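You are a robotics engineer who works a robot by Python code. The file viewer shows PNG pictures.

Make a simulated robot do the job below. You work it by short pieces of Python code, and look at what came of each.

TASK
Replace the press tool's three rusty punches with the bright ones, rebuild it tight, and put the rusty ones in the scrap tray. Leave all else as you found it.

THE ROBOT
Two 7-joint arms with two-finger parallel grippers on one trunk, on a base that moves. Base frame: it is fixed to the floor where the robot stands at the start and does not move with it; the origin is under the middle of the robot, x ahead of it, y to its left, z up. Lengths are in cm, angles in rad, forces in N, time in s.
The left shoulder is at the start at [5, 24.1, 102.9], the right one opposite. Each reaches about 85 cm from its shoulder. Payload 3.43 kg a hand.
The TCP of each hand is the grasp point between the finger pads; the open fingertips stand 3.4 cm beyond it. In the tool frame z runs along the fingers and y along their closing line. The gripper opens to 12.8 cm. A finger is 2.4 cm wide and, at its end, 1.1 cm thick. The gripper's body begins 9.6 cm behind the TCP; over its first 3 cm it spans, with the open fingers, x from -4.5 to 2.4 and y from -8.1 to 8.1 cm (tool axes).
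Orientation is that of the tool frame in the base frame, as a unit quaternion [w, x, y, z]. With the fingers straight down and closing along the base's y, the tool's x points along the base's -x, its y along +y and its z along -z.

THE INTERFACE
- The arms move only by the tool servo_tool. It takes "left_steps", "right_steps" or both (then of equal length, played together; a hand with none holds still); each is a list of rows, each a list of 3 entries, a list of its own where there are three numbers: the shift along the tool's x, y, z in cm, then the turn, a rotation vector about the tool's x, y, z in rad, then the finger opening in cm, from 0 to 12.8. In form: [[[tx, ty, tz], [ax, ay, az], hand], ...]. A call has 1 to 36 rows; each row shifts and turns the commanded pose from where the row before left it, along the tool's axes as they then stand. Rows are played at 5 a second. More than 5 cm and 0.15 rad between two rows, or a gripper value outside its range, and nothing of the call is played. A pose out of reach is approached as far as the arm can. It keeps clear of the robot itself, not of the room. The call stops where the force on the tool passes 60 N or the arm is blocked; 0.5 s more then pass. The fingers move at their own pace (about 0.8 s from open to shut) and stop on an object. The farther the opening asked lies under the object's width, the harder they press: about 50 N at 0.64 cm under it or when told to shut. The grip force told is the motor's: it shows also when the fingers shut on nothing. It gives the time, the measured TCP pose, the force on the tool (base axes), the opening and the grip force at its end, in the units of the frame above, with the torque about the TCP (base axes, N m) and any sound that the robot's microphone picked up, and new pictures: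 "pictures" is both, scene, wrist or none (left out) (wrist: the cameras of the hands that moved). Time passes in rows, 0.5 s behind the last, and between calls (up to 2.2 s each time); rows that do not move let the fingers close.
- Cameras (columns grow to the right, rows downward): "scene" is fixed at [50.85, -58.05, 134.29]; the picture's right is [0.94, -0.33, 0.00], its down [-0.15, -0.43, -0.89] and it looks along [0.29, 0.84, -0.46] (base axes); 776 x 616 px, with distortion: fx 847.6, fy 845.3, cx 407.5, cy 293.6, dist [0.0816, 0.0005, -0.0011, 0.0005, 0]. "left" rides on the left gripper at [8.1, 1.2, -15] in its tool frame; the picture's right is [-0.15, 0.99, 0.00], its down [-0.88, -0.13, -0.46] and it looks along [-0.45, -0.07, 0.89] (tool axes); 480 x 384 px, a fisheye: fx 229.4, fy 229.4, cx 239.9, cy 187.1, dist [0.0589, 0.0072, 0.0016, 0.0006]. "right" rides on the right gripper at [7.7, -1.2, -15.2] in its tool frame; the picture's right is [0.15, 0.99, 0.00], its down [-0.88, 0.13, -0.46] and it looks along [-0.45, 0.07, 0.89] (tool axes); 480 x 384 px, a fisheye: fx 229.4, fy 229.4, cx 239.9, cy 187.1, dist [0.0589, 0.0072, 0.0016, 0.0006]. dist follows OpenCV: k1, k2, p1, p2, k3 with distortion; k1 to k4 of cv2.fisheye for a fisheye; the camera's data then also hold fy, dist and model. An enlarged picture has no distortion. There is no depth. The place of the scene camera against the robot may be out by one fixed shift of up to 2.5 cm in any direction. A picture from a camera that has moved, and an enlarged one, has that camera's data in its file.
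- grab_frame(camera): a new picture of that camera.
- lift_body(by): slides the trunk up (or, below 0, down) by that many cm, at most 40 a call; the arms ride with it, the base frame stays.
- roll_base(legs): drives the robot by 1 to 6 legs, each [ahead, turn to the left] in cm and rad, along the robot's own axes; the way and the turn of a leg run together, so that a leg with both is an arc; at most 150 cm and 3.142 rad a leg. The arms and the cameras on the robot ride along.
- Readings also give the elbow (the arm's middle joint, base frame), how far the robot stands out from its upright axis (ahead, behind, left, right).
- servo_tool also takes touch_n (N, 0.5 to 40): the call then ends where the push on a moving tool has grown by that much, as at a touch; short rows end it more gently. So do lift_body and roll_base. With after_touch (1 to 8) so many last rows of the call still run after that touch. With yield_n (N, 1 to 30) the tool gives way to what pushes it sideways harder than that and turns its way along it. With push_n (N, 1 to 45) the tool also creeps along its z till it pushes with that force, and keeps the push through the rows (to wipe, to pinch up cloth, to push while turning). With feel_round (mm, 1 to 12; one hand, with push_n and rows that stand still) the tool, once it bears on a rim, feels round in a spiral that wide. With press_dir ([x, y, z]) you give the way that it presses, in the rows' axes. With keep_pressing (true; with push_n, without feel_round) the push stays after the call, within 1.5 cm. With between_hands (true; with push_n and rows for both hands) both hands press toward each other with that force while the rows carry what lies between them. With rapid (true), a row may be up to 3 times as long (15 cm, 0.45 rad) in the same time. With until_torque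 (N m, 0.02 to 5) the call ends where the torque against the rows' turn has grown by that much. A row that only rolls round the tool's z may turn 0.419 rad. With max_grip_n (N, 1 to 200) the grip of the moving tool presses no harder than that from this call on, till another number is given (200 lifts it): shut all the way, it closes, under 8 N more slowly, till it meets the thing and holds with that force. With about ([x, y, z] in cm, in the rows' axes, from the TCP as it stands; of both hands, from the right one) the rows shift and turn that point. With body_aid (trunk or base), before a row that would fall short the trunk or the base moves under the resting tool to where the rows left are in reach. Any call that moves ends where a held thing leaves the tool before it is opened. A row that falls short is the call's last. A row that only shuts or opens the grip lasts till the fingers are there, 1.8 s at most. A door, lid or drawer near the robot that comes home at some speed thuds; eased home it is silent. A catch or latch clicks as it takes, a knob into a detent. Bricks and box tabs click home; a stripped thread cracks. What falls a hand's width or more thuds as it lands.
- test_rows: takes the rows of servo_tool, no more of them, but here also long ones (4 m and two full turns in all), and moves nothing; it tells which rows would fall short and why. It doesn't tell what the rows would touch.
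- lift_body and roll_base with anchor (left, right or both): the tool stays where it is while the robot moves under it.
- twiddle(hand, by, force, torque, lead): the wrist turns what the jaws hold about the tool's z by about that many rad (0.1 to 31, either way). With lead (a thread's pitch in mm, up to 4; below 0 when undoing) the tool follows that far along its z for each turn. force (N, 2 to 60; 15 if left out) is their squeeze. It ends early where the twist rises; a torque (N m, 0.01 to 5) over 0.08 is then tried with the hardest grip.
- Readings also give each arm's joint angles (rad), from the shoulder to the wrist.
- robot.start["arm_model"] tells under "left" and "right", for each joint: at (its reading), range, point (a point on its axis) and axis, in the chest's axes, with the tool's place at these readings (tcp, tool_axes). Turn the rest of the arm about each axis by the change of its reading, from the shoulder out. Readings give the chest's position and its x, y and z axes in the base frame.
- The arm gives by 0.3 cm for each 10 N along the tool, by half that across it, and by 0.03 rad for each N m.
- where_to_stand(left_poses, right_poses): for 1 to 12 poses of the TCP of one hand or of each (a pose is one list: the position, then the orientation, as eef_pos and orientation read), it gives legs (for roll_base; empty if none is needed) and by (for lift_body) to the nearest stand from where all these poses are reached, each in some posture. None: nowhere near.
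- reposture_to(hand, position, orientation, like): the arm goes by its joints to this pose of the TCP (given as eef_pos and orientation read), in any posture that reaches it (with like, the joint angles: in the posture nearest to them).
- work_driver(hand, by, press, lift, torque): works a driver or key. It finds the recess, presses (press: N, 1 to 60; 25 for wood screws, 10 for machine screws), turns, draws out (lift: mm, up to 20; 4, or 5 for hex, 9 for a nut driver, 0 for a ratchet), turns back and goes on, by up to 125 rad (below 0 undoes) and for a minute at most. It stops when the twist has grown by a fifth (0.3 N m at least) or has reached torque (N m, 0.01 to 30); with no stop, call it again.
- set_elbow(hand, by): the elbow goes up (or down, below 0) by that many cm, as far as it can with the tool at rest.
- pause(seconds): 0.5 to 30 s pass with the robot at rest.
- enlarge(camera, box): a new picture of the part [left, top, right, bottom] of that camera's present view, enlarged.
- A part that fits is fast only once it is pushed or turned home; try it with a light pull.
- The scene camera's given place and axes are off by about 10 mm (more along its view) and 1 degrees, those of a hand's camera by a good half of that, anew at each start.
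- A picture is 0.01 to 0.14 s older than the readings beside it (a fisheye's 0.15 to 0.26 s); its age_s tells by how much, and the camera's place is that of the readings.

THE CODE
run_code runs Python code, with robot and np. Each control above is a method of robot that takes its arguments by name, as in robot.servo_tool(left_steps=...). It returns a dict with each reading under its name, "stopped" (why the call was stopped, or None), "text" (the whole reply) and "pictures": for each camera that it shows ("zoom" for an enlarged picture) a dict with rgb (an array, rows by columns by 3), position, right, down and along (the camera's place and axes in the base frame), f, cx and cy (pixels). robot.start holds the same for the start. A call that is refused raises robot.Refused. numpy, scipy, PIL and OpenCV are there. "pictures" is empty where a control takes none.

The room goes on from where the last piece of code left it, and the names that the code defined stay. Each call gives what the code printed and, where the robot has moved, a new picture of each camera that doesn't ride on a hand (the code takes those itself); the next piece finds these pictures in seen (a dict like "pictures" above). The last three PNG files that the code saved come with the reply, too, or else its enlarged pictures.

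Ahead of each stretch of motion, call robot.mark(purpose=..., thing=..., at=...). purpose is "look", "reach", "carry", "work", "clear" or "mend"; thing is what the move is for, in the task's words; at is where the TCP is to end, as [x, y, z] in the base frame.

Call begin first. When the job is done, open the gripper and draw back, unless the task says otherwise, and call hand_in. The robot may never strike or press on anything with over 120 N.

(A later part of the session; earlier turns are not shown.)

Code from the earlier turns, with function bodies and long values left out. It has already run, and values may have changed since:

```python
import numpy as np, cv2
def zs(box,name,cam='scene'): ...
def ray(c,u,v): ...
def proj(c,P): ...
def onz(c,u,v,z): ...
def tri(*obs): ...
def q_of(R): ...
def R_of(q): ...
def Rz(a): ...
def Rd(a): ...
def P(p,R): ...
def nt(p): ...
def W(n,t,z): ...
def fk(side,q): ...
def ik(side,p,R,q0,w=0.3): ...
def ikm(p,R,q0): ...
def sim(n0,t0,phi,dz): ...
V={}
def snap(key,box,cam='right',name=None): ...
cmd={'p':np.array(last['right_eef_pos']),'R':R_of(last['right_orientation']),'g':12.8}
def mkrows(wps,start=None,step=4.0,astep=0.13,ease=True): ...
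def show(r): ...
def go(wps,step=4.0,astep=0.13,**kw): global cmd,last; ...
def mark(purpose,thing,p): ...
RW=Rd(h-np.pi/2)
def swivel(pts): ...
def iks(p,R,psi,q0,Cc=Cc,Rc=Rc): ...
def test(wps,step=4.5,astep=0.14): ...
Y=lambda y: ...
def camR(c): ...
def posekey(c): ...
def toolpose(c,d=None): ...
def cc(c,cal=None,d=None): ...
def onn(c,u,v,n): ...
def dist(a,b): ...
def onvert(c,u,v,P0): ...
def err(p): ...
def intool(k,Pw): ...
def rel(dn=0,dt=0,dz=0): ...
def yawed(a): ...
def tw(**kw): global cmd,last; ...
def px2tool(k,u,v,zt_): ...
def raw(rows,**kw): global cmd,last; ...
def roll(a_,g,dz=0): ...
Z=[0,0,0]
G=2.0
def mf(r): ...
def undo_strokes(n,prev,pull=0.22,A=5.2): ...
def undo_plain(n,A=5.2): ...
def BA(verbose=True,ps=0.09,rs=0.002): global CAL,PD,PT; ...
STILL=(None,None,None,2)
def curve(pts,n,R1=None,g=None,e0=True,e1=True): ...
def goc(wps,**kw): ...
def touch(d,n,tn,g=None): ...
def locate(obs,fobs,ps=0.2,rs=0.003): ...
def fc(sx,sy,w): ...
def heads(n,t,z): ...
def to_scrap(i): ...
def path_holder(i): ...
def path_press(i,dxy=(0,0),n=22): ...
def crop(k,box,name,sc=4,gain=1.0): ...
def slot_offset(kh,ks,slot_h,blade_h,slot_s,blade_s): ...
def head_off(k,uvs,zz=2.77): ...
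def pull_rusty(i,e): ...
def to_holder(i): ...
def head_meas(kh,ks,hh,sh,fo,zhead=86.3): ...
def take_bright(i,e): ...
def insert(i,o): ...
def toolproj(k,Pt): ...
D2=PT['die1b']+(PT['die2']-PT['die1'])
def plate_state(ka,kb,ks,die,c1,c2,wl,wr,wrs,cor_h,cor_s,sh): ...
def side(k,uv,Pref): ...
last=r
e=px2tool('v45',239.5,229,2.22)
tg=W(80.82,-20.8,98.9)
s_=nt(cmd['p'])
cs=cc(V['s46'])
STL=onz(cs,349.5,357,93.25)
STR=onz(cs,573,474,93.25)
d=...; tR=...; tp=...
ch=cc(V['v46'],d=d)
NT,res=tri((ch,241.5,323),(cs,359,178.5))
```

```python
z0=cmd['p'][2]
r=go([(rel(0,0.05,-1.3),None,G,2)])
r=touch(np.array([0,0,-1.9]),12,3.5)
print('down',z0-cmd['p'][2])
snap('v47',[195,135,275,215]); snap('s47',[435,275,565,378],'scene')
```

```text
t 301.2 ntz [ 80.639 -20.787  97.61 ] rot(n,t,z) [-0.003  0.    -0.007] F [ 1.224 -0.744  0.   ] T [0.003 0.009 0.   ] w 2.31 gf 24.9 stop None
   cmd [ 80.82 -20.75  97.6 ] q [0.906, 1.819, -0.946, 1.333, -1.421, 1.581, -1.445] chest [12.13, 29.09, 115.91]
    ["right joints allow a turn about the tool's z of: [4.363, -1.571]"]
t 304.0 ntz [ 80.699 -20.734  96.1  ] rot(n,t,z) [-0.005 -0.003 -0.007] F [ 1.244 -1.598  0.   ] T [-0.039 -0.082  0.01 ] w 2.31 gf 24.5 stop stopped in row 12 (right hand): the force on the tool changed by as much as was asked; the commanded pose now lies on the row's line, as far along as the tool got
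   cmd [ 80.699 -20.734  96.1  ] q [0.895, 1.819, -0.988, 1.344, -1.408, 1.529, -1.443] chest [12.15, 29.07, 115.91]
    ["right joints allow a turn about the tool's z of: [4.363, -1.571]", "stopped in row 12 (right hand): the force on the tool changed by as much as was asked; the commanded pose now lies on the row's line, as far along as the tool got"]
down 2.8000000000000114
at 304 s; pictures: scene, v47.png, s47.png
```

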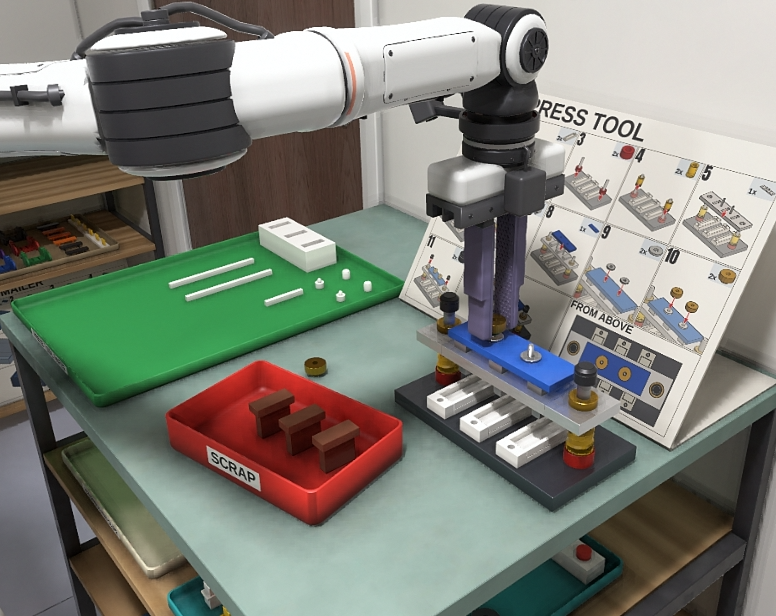

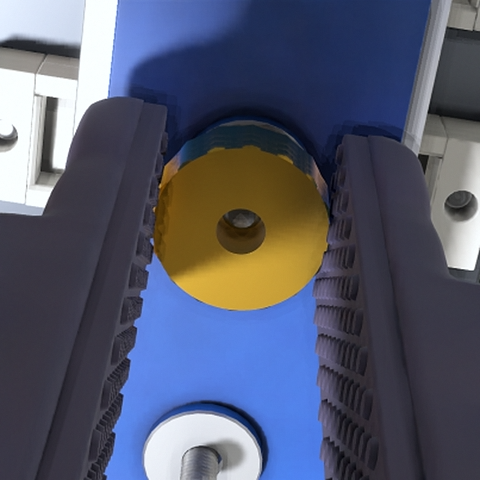

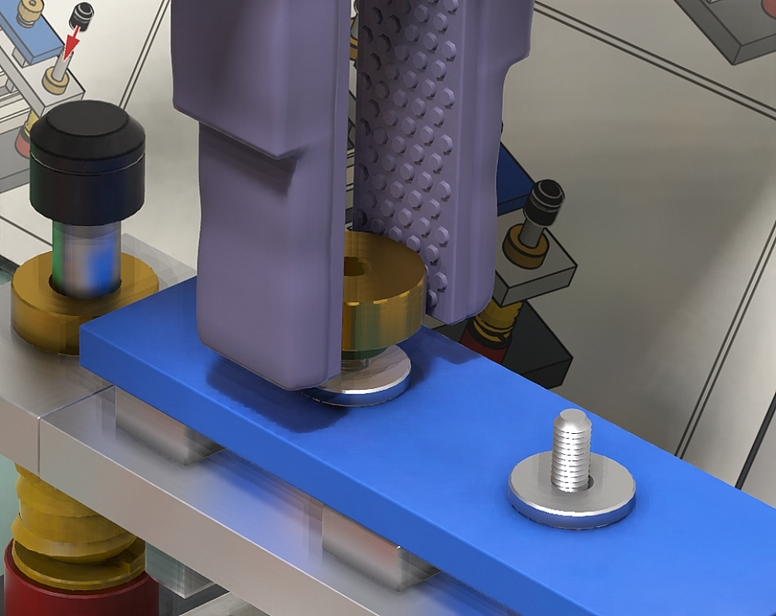

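```python
mark('work','left knurled nut',W(80.8,-20.85,95.7))
def fwd(A,g=G,press=0.0,tq=0.12,grip=True,dth=0.41):
    n=int(np.ceil(A/dth)); p0=cmd['p'].copy()
    rows=([[Z,Z,g]] if grip else [])+([[[0,0,press],Z,g]] if press else [])+[[[0,0,A/(2*np.pi)*0.1/n],[0,0,A/n],g] for i in range(n)]
    j0=last['right_joint angles'][6]
    r=raw(rows,until_torque=tq)
    print('   turned',round(r['right_joint angles'][6]-j0,2))
    if r['stopped']: cmd['p'][:2]=p0[:2]
    return r
def back(A=None):
    A=A or (last['right_joint angles'][6]+2.6)
    return raw([[Z,Z,3.1]]+roll(-A,3.1))
r=go([(rel(0.02,-0.03,-0.06),None,G,1)])
r=fwd(4.05,grip=False)
tot=4.05
snap('s48',[435,275,565,378],'scene')
if not r['stopped']:
    back(5.2); r=fwd(5.2); tot+=5.2
    snap('s49',[435,275,565,378],'scene')
```

```text
t 304.4 ntz [ 80.718 -20.741  96.1  ] rot(n,t,z) [-0.002 -0.004 -0.007] F [ 0.653 -0.863  1.8  ] T [-0.051  0.007 -0.02 ] w 2.31 gf 24.5 stop None
   cmd [ 80.84 -20.78  96.04] q [0.895, 1.817, -0.986, 1.339, -1.408, 1.531, -1.445] chest [12.11, 29.1, 115.92]
    ["right joints allow a turn about the tool's z of: [4.363, -1.571]"]
t 306.8 ntz [ 80.754 -20.912  95.91 ] rot(n,t,z) [-0.001  0.002  2.228] F [ 0.653 -0.863  4.5  ] T [0.025 0.012 0.01 ] w 2.33 gf 24.1 stop None
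   cmd [ 80.84  -20.78   95.976] q [0.716, 1.852, -0.888, 1.332, -1.33, 1.473, 2.587] chest [12.1, 29.16, 115.8]
    ["right joints allow a turn about the tool's z of: [0.349, -5.585]"]
   turned 4.03
t 310.9 ntz [ 80.828 -20.821  95.76 ] rot(n,t,z) [ 0.001 -0.002  1.15 ] F [-0.764 -0.369  0.   ] T [ 0.003 -0.022 -0.01 ] w 3.14 gf 0.1 stop None
   cmd [ 80.84  -20.78   95.976] q [0.895, 1.82, -0.993, 1.337, -1.398, 1.524, -2.608] chest [12.14, 29.16, 115.85]
    ["right joints allow a turn about the tool's z of: [5.585, -0.349]"]
t 314.3 ntz [ 80.816 -20.796  95.8  ] rot(n,t,z) [-0.005 -0.001  2.226] F [-0.595  0.419  2.4  ] T [0.019 0.025 0.01 ] w 2.35 gf 27.5 stop None
   cmd [ 80.84  -20.78   95.893] q [0.686, 1.859, -0.881, 1.337, -1.314, 1.456, 2.585] chest [12.12, 29.17, 115.78]
    ["right joints allow a turn about the tool's z of: [0.349, -5.585]"]
   turned 5.19
at 314 s; pictures: scene, s48.png, s49.png
```

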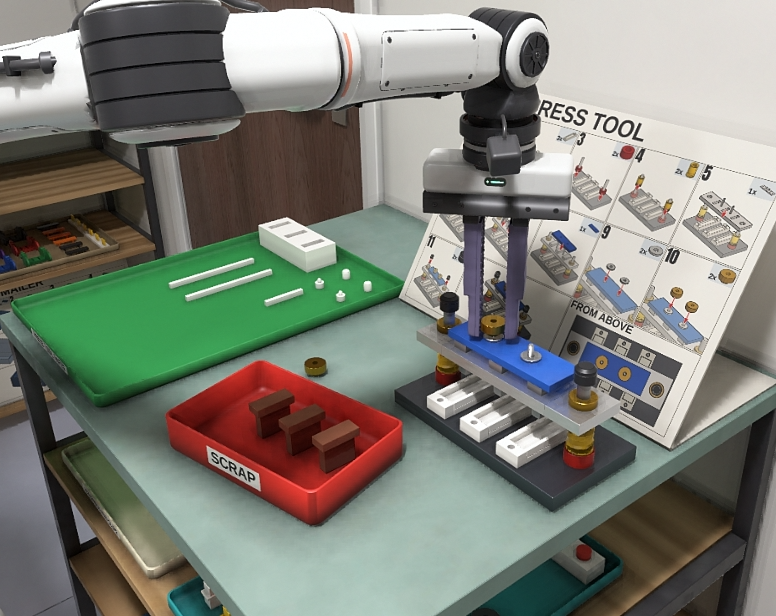

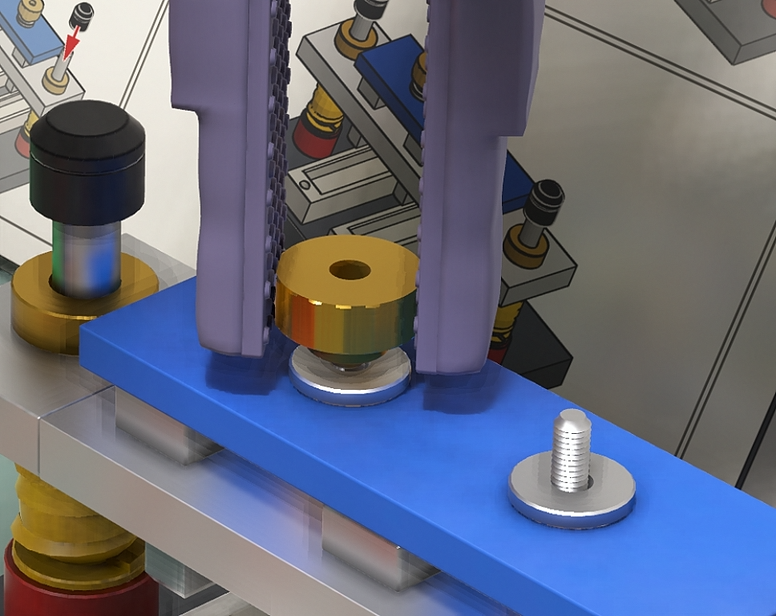

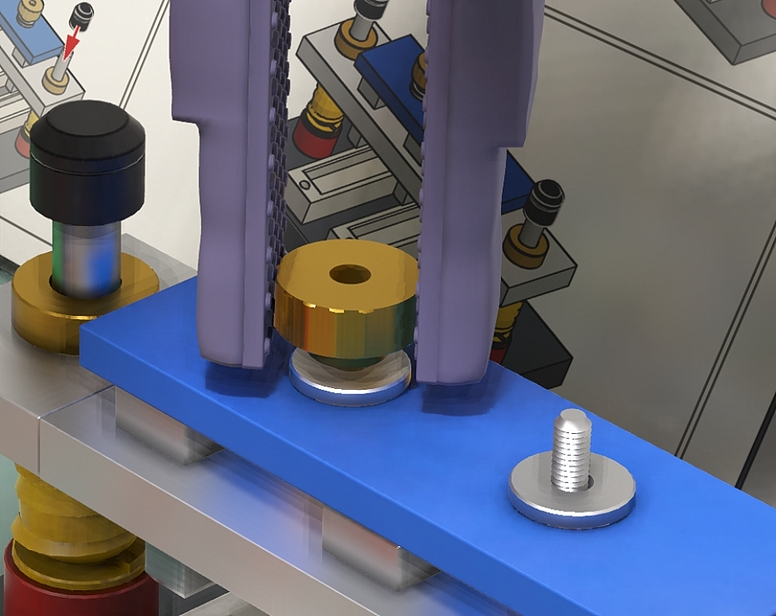

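```python
for i in range(3):
    back(5.2); r=fwd(5.2,g=(G if i<2 else 0.0),dth=(0.41 if i<2 else 0.3)); tot+=5.2
    if r['stopped']: break
snap('s50',[435,275,565,378],'scene');
```

```text
t 318.0 ntz [ 80.758 -20.839  95.74 ] rot(n,t,z) [-0.003 -0.007  1.152] F [-1.359  0.05  -0.5  ] T [-0.029 -0.022 -0.02 ] w 3.13 gf 0.0 stop None
   cmd [ 80.84  -20.78   95.893] q [0.873, 1.824, -0.981, 1.339, -1.391, 1.511, -2.608] chest [12.14, 29.16, 115.75]
    ["right joints allow a turn about the tool's z of: [5.585, -0.349]"]
t 321.7 ntz [ 80.726 -20.87   95.69 ] rot(n,t,z) [-0.003  0.001  2.226] F [-0.374  0.448  1.1  ] T [ 0.044 -0.026  0.05 ] w 2.35 gf 28.2 stop None
   cmd [ 80.84 -20.78  95.81] q [0.712, 1.847, -0.897, 1.332, -1.33, 1.463, 2.59] chest [12.12, 29.11, 116.06]
    ["right joints allow a turn about the tool's z of: [0.349, -5.585]"]
   turned 5.2
t 325.3 ntz [ 80.922 -20.854  95.64 ] rot(n,t,z) [ 0.002 -0.006  1.148] F [ 0.09  -0.349  0.7  ] T [-0.019  0.007  0.02 ] w 3.14 gf 0.1 stop None
   cmd [ 80.84 -20.78  95.81] q [0.895, 1.815, -1.002, 1.333, -1.398, 1.515, -2.604] chest [12.14, 29.09, 116.05]
    ["right joints allow a turn about the tool's z of: [5.585, -0.349]"]
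t 329.0 ntz [ 80.7   -20.702  95.52 ] rot(n,t,z) [-0.003  0.001  2.228] F [-0.406  0.353  1.2  ] T [0.022 0.003 0.02 ] w 2.36 gf 28.2 stop None
   cmd [ 80.84  -20.78   95.727] q [0.693, 1.852, -0.888, 1.337, -1.323, 1.452, 2.588] chest [12.04, 29.21, 115.9]
    ["right joints allow a turn about the tool's z of: [0.349, -5.585]"]
   turned 5.19
t 332.5 ntz [ 80.717 -20.835  95.34 ] rot(n,t,z) [-0.    -0.003  1.148] F [-0.513 -0.562  0.9  ] T [ 0.025 -0.019  0.03 ] w 3.14 gf 0.0 stop None
   cmd [ 80.84  -20.78   95.727] q [0.897, 1.817, -1.011, 1.335, -1.398, 1.51, -2.606] chest [12.1, 29.11, 116.04]
    ["right joints allow a turn about the tool's z of: [5.585, -0.349]"]
t 337.3 ntz [ 80.857 -20.799  95.34 ] rot(n,t,z) [0.002 0.001 2.233] F [-0.057  0.444 -0.3  ] T [-0.035 -0.009 -0.04 ] w 2.33 gf 49.9 stop None
   cmd [ 80.84  -20.78   95.644] q [0.721, 1.843, -0.904, 1.33, -1.332, 1.464, 2.583] chest [12.1, 29.09, 115.93]
    ["right joints allow a turn about the tool's z of: [0.349, -5.585]"]
   turned 5.19
at 337 s; pictures: scene, s50.png
```

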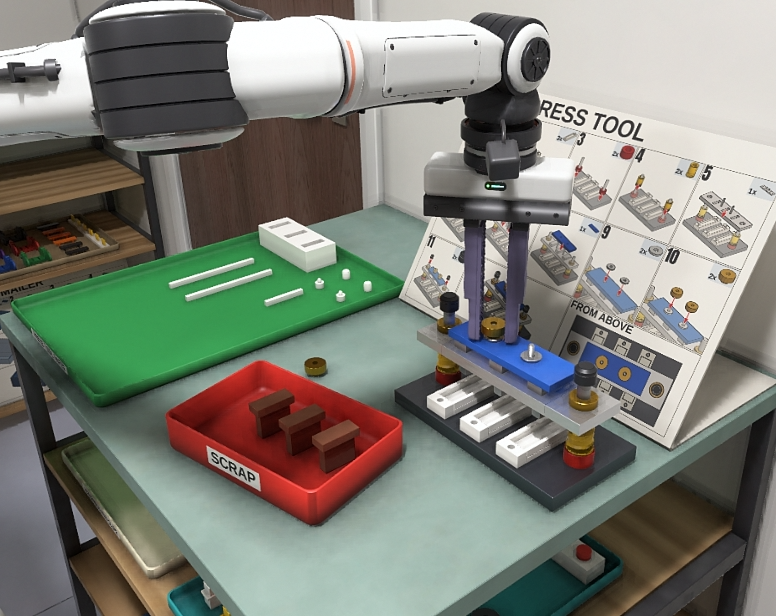

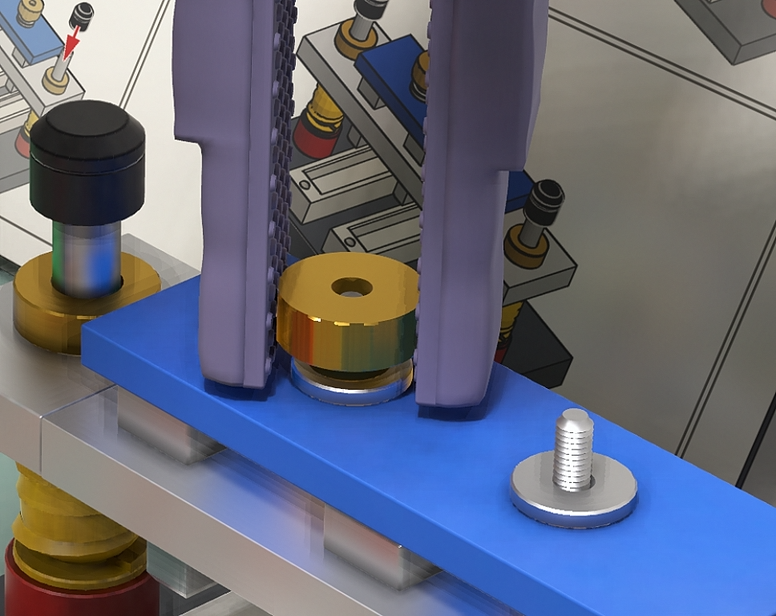

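```python
r=raw([[Z,Z,3.1]]+roll(-4.9,3.1,-0.15))
def tighten(A,tq,dth=0.07,grip=True):
    n=int(np.ceil(A/dth)); p0=cmd['p'].copy(); j0=last['right_joint angles'][6]
    r=raw(([[Z,Z,0.0]] if grip else [])+[[Z,[0,0,A/n],0.0] for i in range(n)],until_torque=tq)
    print('   turned',round(r['right_joint angles'][6]-j0,2))
    if r['stopped']: cmd['p']=p0
    return r
r=tighten(2.0,0.28)
snap('s51',[435,275,565,378],'scene');
```

```text
t 341.2 ntz [ 80.711 -20.823  95.6  ] rot(n,t,z) [-0.002 -0.004  0.849] F [ 1.014  0.176 -0.6  ] T [-0.025 -0.012  0.01 ] w 3.11 gf 0.1 stop None
   cmd [ 80.84  -20.78   95.794] q [0.86, 1.827, -0.97, 1.34, -1.388, 1.513, -2.304] chest [12.22, 29.11, 115.58]
    ["right joints allow a turn about the tool's z of: [5.236, -0.698]"]
t 346.5 ntz [ 80.689 -20.794  95.62 ] rot(n,t,z) [-0.    -0.003  0.211] F [ 0.193  0.25  -0.8  ] T [ 0.     0.032 -0.18 ] w 2.3 gf 49.9 stop stopped in row 11 (right hand): the torque grew by the amount asked; the commanded pose is now the measured one
   cmd [ 80.689 -20.794  95.62 ] q [0.86, 1.826, -0.97, 1.339, -1.389, 1.513, -1.667] chest [12.22, 29.12, 115.63]
    ["right joints allow a turn about the tool's z of: [4.712, -1.222]", 'stopped in row 11 (right hand): the torque grew by the amount asked; the commanded pose is now the measured one']
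   turned 0.64
at 347 s; pictures: scene, s51.png
```

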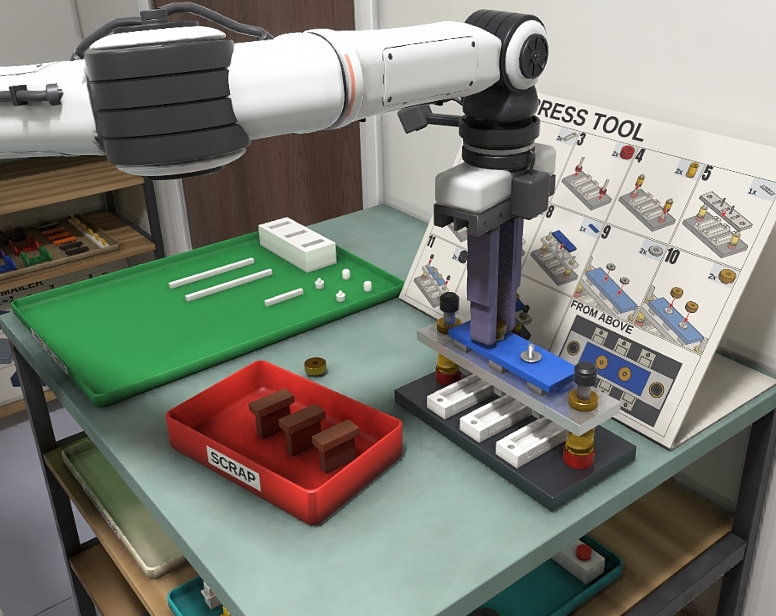

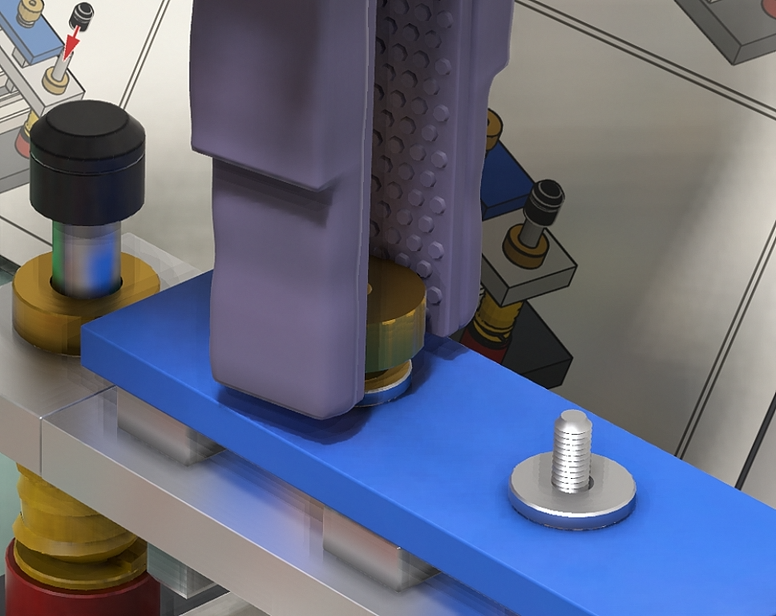

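```python
def snug(target=0.36,maxn=6,first=0.08):
    st=first
    for i in range(maxn):
        r=raw([[Z,[0,0,st/2],0.0]]*2)
        T=r['right_wrist_torque'][2]
        if r['stopped'] or T>=target: break
        st=float(np.clip((target+0.02-T)/1.2,0.03,0.08))
    return r
r=snug()
snap('s52',[385,280,645,520],'scene');
```

```text
t 347.2 ntz [ 80.673 -20.778  95.62 ] rot(n,t,z) [-0.003 -0.007  0.154] F [ 1.186 -1.154  2.3  ] T [-0.014 -0.069  0.34 ] w 2.3 gf 50.3 stop None
   cmd [ 80.84  -20.78   95.794] q [0.855, 1.827, -0.97, 1.344, -1.388, 1.508, -1.604] chest [12.21, 29.13, 115.58]
    ["right joints allow a turn about the tool's z of: [4.538, -1.396]"]
t 347.7 ntz [ 80.673 -20.778  95.62 ] rot(n,t,z) [-0.003 -0.007  0.123] F [1.491 0.328 1.2  ] T [-0.016 -0.016  0.32 ] w 2.3 gf 50.3 stop None
   cmd [ 80.84  -20.78   95.794] q [0.853, 1.831, -0.969, 1.346, -1.386, 1.506, -1.574] chest [12.23, 29.13, 115.57]
    ["right joints allow a turn about the tool's z of: [4.538, -1.396]"]
t 348.5 ntz [ 80.661 -20.784  95.62 ] rot(n,t,z) [-0.004 -0.008  0.069] F [0.764 0.369 0.4  ] T [-0.009  0.003  0.36 ] w 2.3 gf 49.9 stop None
   cmd [ 80.84  -20.78   95.794] q [0.85, 1.831, -0.967, 1.346, -1.386, 1.506, -1.522] chest [12.22, 29.13, 115.57]
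    ["right joints allow a turn about the tool's z of: [4.538, -1.396]"]
at 349 s; pictures: scene, s52.png
```

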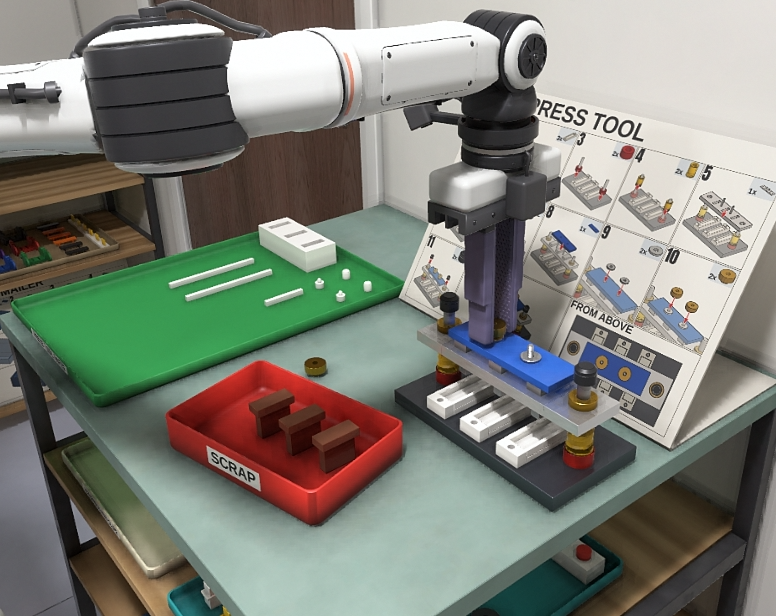

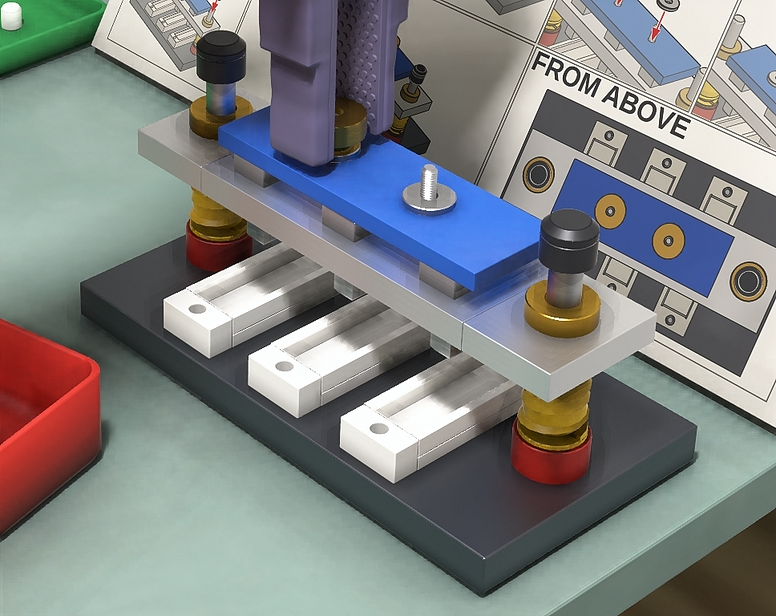

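```python
snap('v52',[195,135,275,215])
r=raw([[Z,[0,0,0.035],0.0]]*2)
snap('v53',[195,135,275,215]);
```

```text
t 349.2 ntz [ 80.677 -20.769  95.61 ] rot(n,t,z) [-0.004 -0.005  0.   ] F [1.236 0.205 1.9  ] T [-0.013 -0.006  0.37 ] w 2.3 gf 50.1 stop None
   cmd [ 80.84  -20.78   95.794] q [0.843, 1.829, -0.963, 1.344, -1.386, 1.506, -1.452] chest [12.2, 29.14, 115.58]
    ["right joints allow a turn about the tool's z of: [4.363, -1.571]"]
at 349 s; pictures: scene, v52.png, v53.png
```

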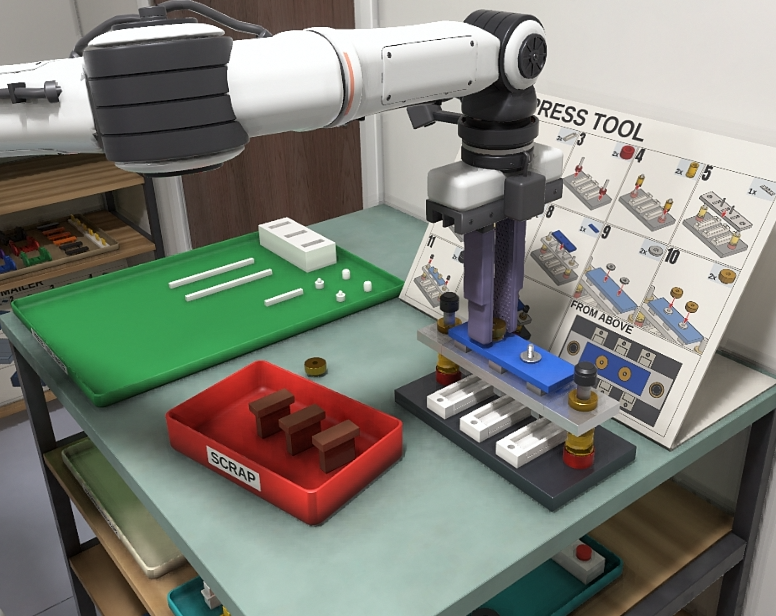

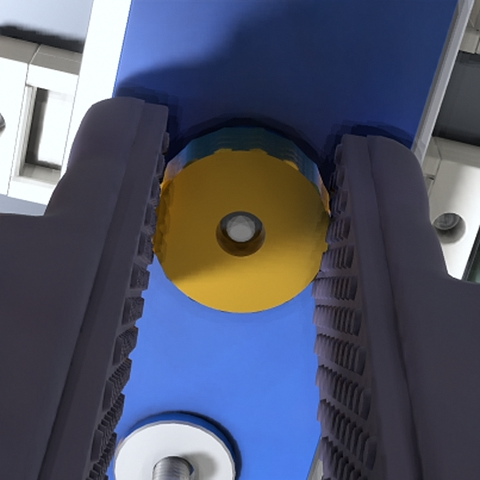

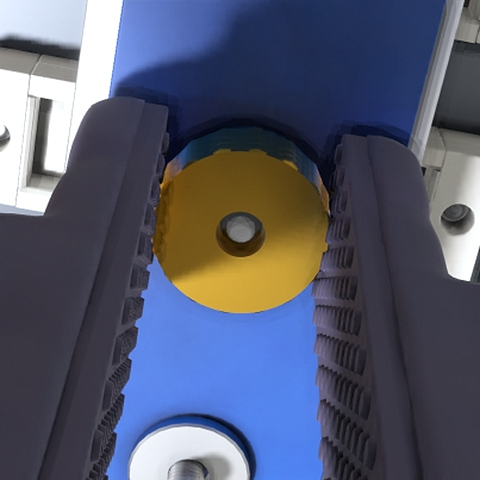

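```python
mark('clear','left knurled nut',cmd['p'])
r=go([(None,None,3.7,1)])
# my record of the commanded pose was reset by the torque stop: re-base it on the readings
cmd['p']=W(80.76,-20.79,95.68); cmd['R']=R_of(r['right_orientation'])
tg=W(71.97,-1.42,85.8)
mark('reach','right knurled nut',tg)
r=goc(curve([rel(0,0,1.8),W(79,-18,98.6),W(74,-9,97),W(72.3,-2.6,93),tg+[0,0,3.5],tg],16,R1=RW)+[STILL])
snap('v54',[195,135,275,215]); snap('s54',[260,310,390,413],'scene'); snap('s54b',[450,285,580,388],'scene')
```

```text
t 349.9 ntz [ 80.689 -20.794  95.42 ] rot(n,t,z) [-0.004 -0.005 -0.008] F [-1.207 -0.427 -0.1  ] T [ 0.022 -0.029 -0.04 ] w 3.75 gf 0.0 stop None
   cmd [ 80.84  -20.78   95.794] q [0.843, 1.829, -0.965, 1.346, -1.386, 1.503, -1.442] chest [12.21, 29.13, 115.57]
    ['right_mean force: [0.43, -0.19, 1.33]', "right joints allow a turn about the tool's z of: [4.363, -1.571]"]
t 353.7 ntz [72.079 -1.331 85.7  ] rot(n,t,z) [ 0.001 -0.002 -0.001] F [-0.415 -0.279  0.   ] T [0.013 0.038 0.   ] w 3.75 gf 0.1 stop None
   cmd [71.97 -1.42 85.8 ] q [0.723, 1.775, -1.044, 2.046, -1.573, 1.223, -0.698] chest [12.13, 29.17, 115.4]
    ['right_mean force: [0.19, -0.1, 0.09]', "right joints allow a turn about the tool's z of: [3.665, -2.269]"]
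at 354 s; pictures: scene, v54.png, s54.png, s54b.png
```

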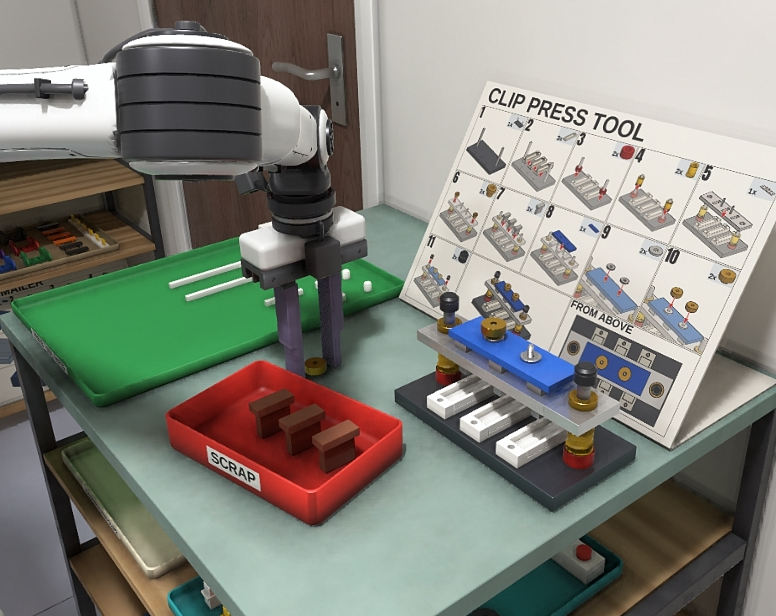

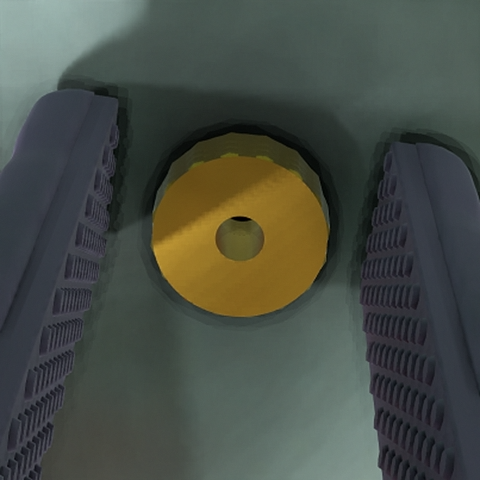

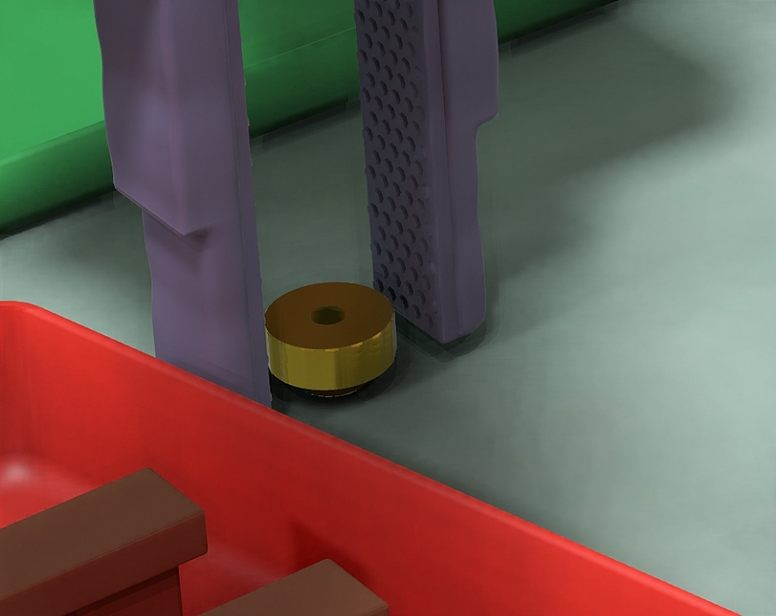

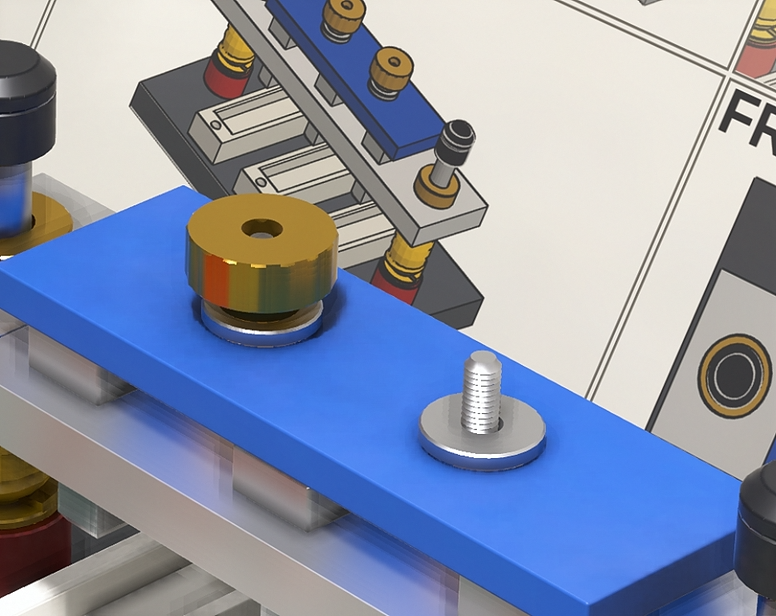

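```python
e=px2tool('v54',240,238,2.28); print(e)
r=go([(rel(e[1],e[0]-0.03,0.0),None,3.1,1),(None,None,G,1),STILL])
tg=W(80.82,-25.78,98.9)
mark('carry','right knurled nut',W(80.8,-25.85,96))
s_=nt(cmd['p'])
r=goc(curve([W(s_[0],s_[1],89),W(72.6,-5,94.5),W(75.5,-17,98.9),tg+W(-0.8,0.8,0.2),tg],18)+[STILL])
snap('v55',[195,120,275,200]); snap('s55',[470,280,600,383],'scene'); snap('v55b',[185,55,285,145])
```

```text
[-0.146 -0.008  2.28 ]
t 354.8 ntz [71.932 -1.662 85.79 ] rot(n,t,z) [ 0.001 -0.002 -0.001] F [ 0.419  0.595 -1.2  ] T [0.013 0.006 0.03 ] w 2.36 gf 23.9 stop None
   cmd [71.962 -1.596 85.8  ] q [0.723, 1.782, -1.049, 2.044, -1.569, 1.218, -0.705] chest [12.13, 29.17, 115.4]
    ['right_mean force: [-0.3, -0.04, 0.25]', "right joints allow a turn about the tool's z of: [3.665, -2.269]"]
t 358.9 ntz [ 80.847 -25.815  98.68 ] rot(n,t,z) [-0.001  0.002 -0.001] F [-0.25   0.193 -0.2  ] T [ 0.009 -0.035 -0.06 ] w 2.36 gf 24.4 stop None
   cmd [ 80.82 -25.78  98.9 ] q [0.833, 1.819, -0.876, 1.14, -1.407, 1.614, -1.627] chest [12.07, 29.1, 115.57]
    ['right_mean force: [0.23, -0.11, -0.33]', "right joints allow a turn about the tool's z of: [4.712, -1.396]"]
at 359 s; pictures: scene, v55.png, s55.png, v55b.png
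```

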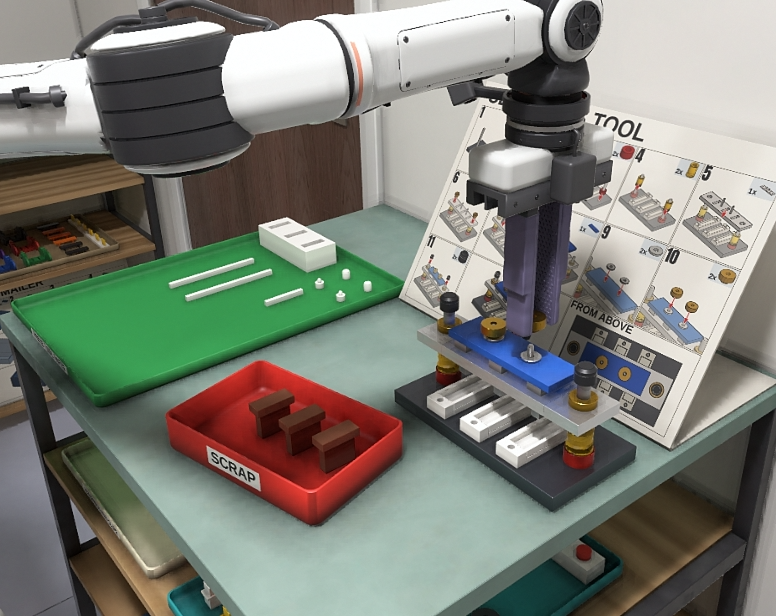

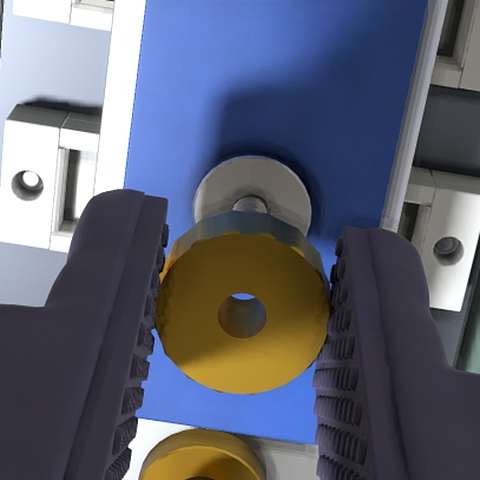

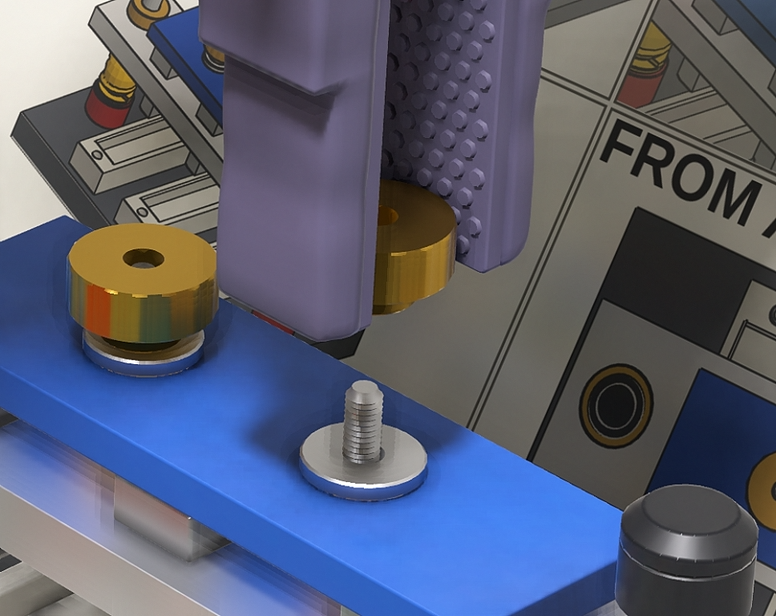

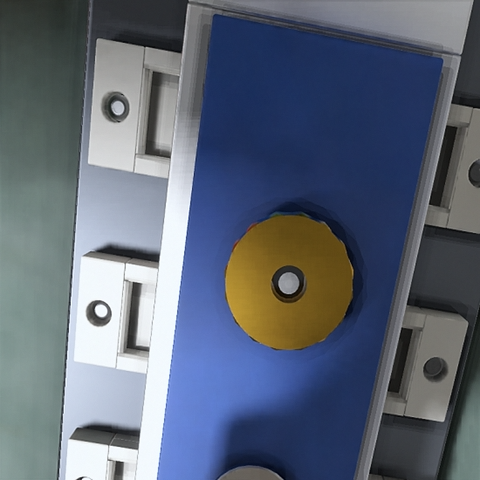

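```python
cs=cc(V['s55']); STR=onz(cs,364.5,386,93.24); NLw=onz(cs,143.5,259,93.41); print(nt(STR),nt(NLw))
dd=PT['die2']-PT['die1']
tp,tR,d=locate([('v55',PT['die2']+dd,27,185),('v55',D2+dd,448,251),('v55b',NLw,288.5,284),('v55b',PT['die1'],116.5,107.5),('v55b',PT['die2'],98,313.5),('v55b',D2,435,369.5)],[('s55',fc(-1,1,2.36),481,273),('s55',fc(-1,-1,2.36),371,326)],ps=0.15)
ch=cc(V['v55'],d=d); NT,res=tri((ch,242.5,315.5),(cs,379,215)); print('nut top',nt(NT),res,tR.T@(NT-tp))
print('stud by hand cam',nt(onz(ch,250.5,208,91.98)),'nut - stud',nt(NT-STR)); print(side('s55',(379,215),STR))
o=nt(NT-STR)
if np.abs(o[:2]).max()<0.2:
    z0=cmd['p'][2]
    r=go([(rel(-o[0],-o[1],-1.3),None,G,2)])
    r=touch(np.array([0,0,-1.9]),12,3.5)
    print('down',z0-cmd['p'][2],'expected',o[2]-0.57)
    snap('v56',[195,135,275,215]); snap('s56',[470,295,600,398],'scene')
```

```text
[ 80.778 -25.838  93.24 ] [ 80.801 -20.877  93.41 ]
tool [ 80.728 -25.888  98.711] rot [ 0.001 -0.003 -0.004] res [ 0.6 -0.6 -1.3 -1.4  0.2  2.7  0.4  1.3  1.5 -0.1 -0.4 -0.5  3.6  0.4 -1.   1. ]
nut top [ 80.755 -25.902  96.304] [0.02956773677186752, 0.029567736771913846] [-0.016  0.018  2.407]
stud by hand cam [ 80.758 -25.78   91.98 ] nut - stud [-0.024 -0.064  3.064]
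(0.05995885487341108, array([ 0.666, -0.746,  0.   ]))
t 359.8 ntz [ 80.831 -25.799  97.4  ] rot(n,t,z) [ 0.001 -0.002 -0.001] F [-0.538 -0.024  0.   ] T [0.025 0.012 0.   ] w 2.36 gf 24.5 stop None
   cmd [ 80.844 -25.716  97.6  ] q [0.831, 1.817, -0.913, 1.148, -1.391, 1.576, -1.623] chest [12.08, 29.1, 115.57]
    ["right joints allow a turn about the tool's z of: [4.712, -1.396]"]
t 361.5 ntz [ 80.853 -25.584  96.94 ] rot(n,t,z) [ 0.001 -0.002 -0.001] F [ 0.156 -0.16   0.5  ] T [-0.032  0.     0.02 ] w 2.36 gf 24.4 stop stopped in row 6 (right hand): the force on the tool changed by as much as was asked; the commanded pose now lies on the row's line, as far along as the tool got
   cmd [ 80.853 -25.584  96.94 ] q [0.827, 1.819, -0.93, 1.155, -1.382, 1.559, -1.62] chest [12.07, 29.1, 115.56]
    ["right joints allow a turn about the tool's z of: [4.712, -1.396]", "stopped in row 6 (right hand): the force on the tool changed by as much as was asked; the commanded pose now lies on the row's line, as far along as the tool got"]
down 1.960000000000008 expected 2.4940229156643956
at 362 s; pictures: scene, v56.png, s56.png
```

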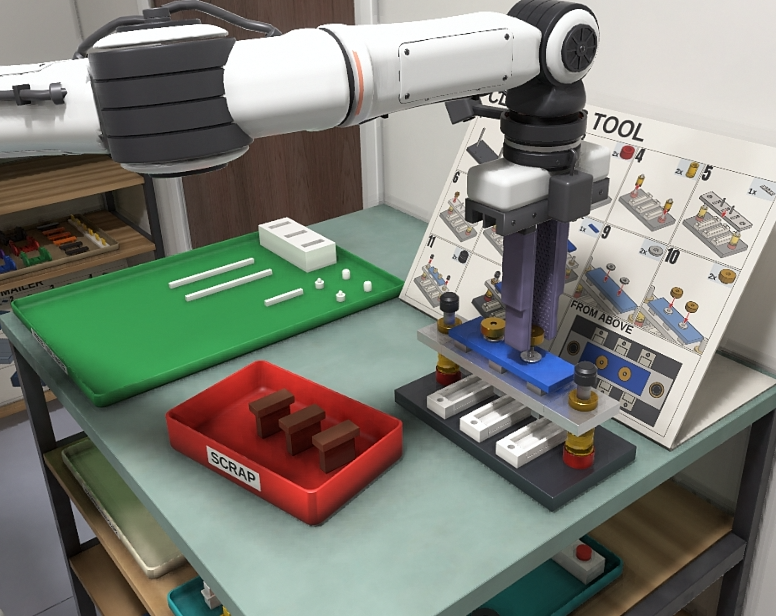

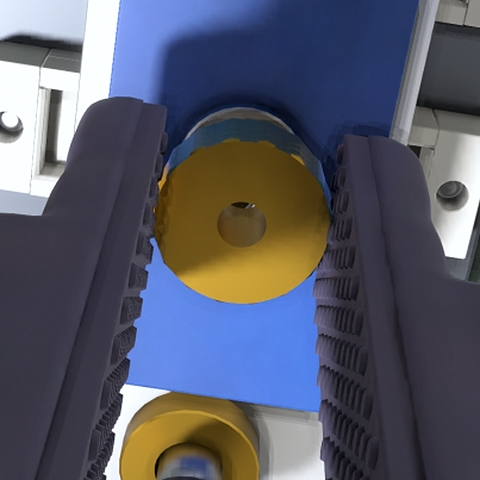

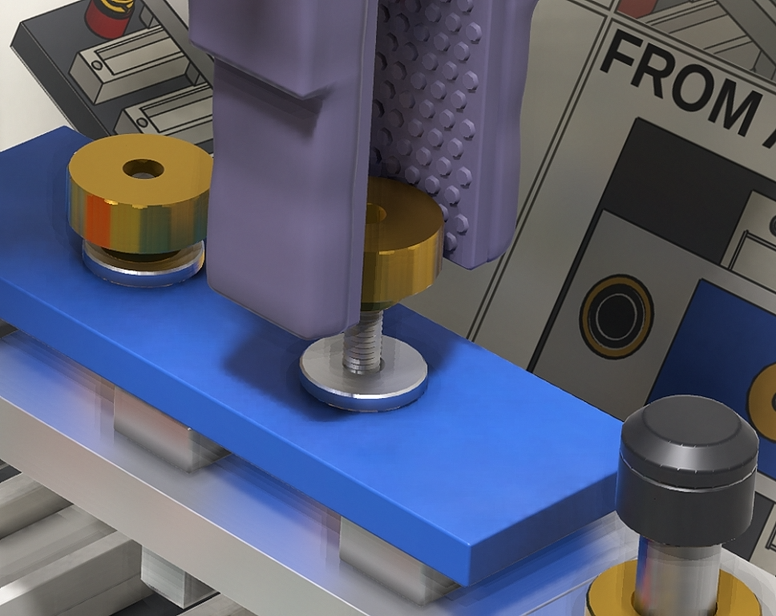

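```python
crop('v56',[170,85,320,245],'a.png'); crop('s56',[290,165,460,420],'b.png',sc=3)
cs=cc(V['s56'])
tp,tR,d=locate([('v56',PT['die2']+dd,10,125),('v56',D2+dd,452,194)],[('s56',fc(-1,1,2.36),470,269),('s56',fc(-1,-1,2.36),360,323)],ps=0.15)
ch=cc(V['v56'],d=d); NT,res=tri((ch,242,224),(cs,366,214)); print('nut top',nt(NT),res,tR.T@(NT-tp))
print('stud',nt(STR),'base',nt(onz(cs,363,364,91.98)),'washer',nt(onz(cs,363.5,367,91.98)))
print(proj(ch,[np.r_[STR[:2],93.24]]),proj(ch,[np.r_[NT[:2],93.24]]))
```

```text
tool [ 80.815 -25.667  97.083] rot [-0.    -0.    -0.003] res [-1.  -0.2  0.9  0.2  1.8 -0.3 -2.   0. ]
nut top [ 80.827 -25.693  94.63 ] [0.021803161769341318, 0.021803161769353156] [-0.025  0.012  2.453]
stud [ 80.778 -25.838  93.24 ] base [ 80.849 -25.831  91.98 ] washer [ 80.789 -25.899  91.98 ]
[[240.636 196.193]] [[245.353 187.654]]
at 362 s; pictures: a.png, b.png
```

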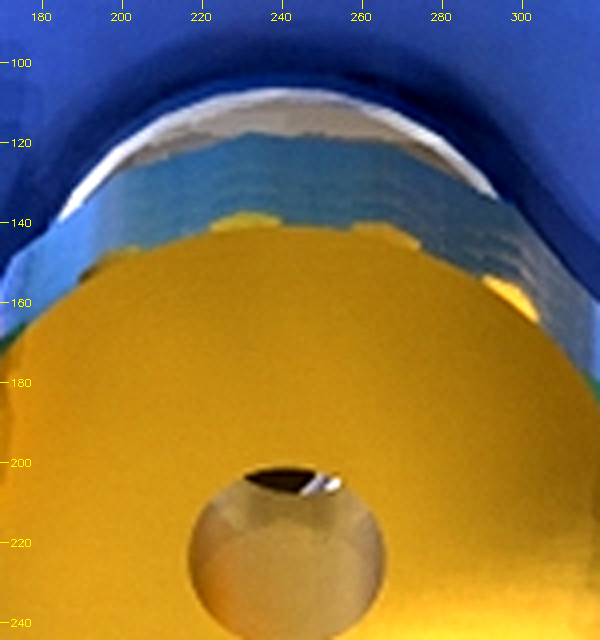

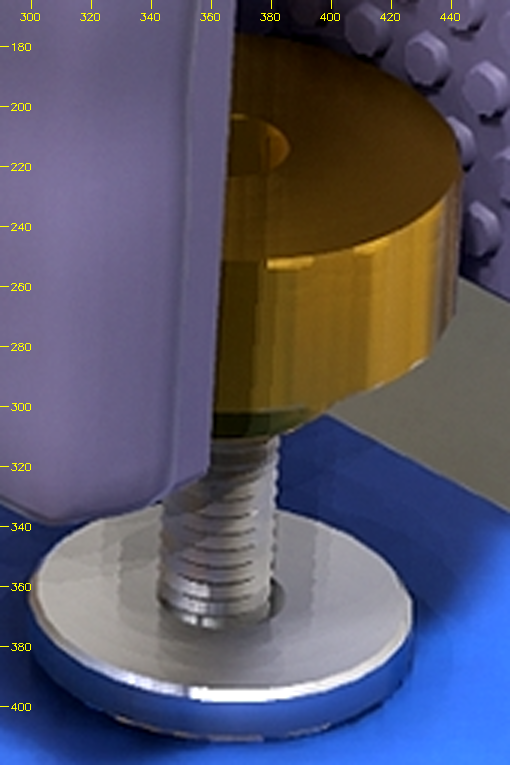

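```python
mark('mend','right knurled nut',W(80.8,-25.85,96.2))
r=go([(rel(0,-0.03,0.08),None,G,1),(rel(-0.04,-0.15,0.08),None,G,1),STILL])
z0=cmd['p'][2]
r=touch(np.array([0,0,-1.3]),9,3.5)
print('down',z0-cmd['p'][2])
snap('v57',[195,135,275,215]); snap('s57',[470,295,600,398],'scene')
```

```text
t 362.4 ntz [ 80.896 -25.917  96.95 ] rot(n,t,z) [ 0.001 -0.002 -0.001] F [ 0.218 -0.288 -0.8  ] T [-0.025 -0.012  0.03 ] w 2.36 gf 23.7 stop None
   cmd [ 80.804 -25.866  97.02 ] q [0.827, 1.819, -0.932, 1.15, -1.381, 1.559, -1.627] chest [12.08, 29.1, 115.56]
    ['right_mean force: [0.05, 0.04, -0.59]', "right joints allow a turn about the tool's z of: [4.712, -1.222]"]
t 364.4 ntz [ 80.906 -25.92   96.16 ] rot(n,t,z) [ 0.001 -0.002 -0.001] F [-0.263 -0.756 -0.5  ] T [ 0.035  0.009 -0.05 ] w 2.36 gf 24.6 stop stopped in row 7 (right hand): the force on the tool changed by as much as was asked; the commanded pose now lies on the row's line, as far along as the tool got
   cmd [ 80.906 -25.92   96.16 ] q [0.826, 1.82, -0.958, 1.155, -1.368, 1.532, -1.627] chest [12.08, 29.09, 115.56]
    ["right joints allow a turn about the tool's z of: [4.712, -1.222]", "stopped in row 7 (right hand): the force on the tool changed by as much as was asked; the commanded pose now lies on the row's line, as far along as the tool got"]
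down 0.8599999999999994
at 364 s; pictures: scene, v57.png, s57.png
```

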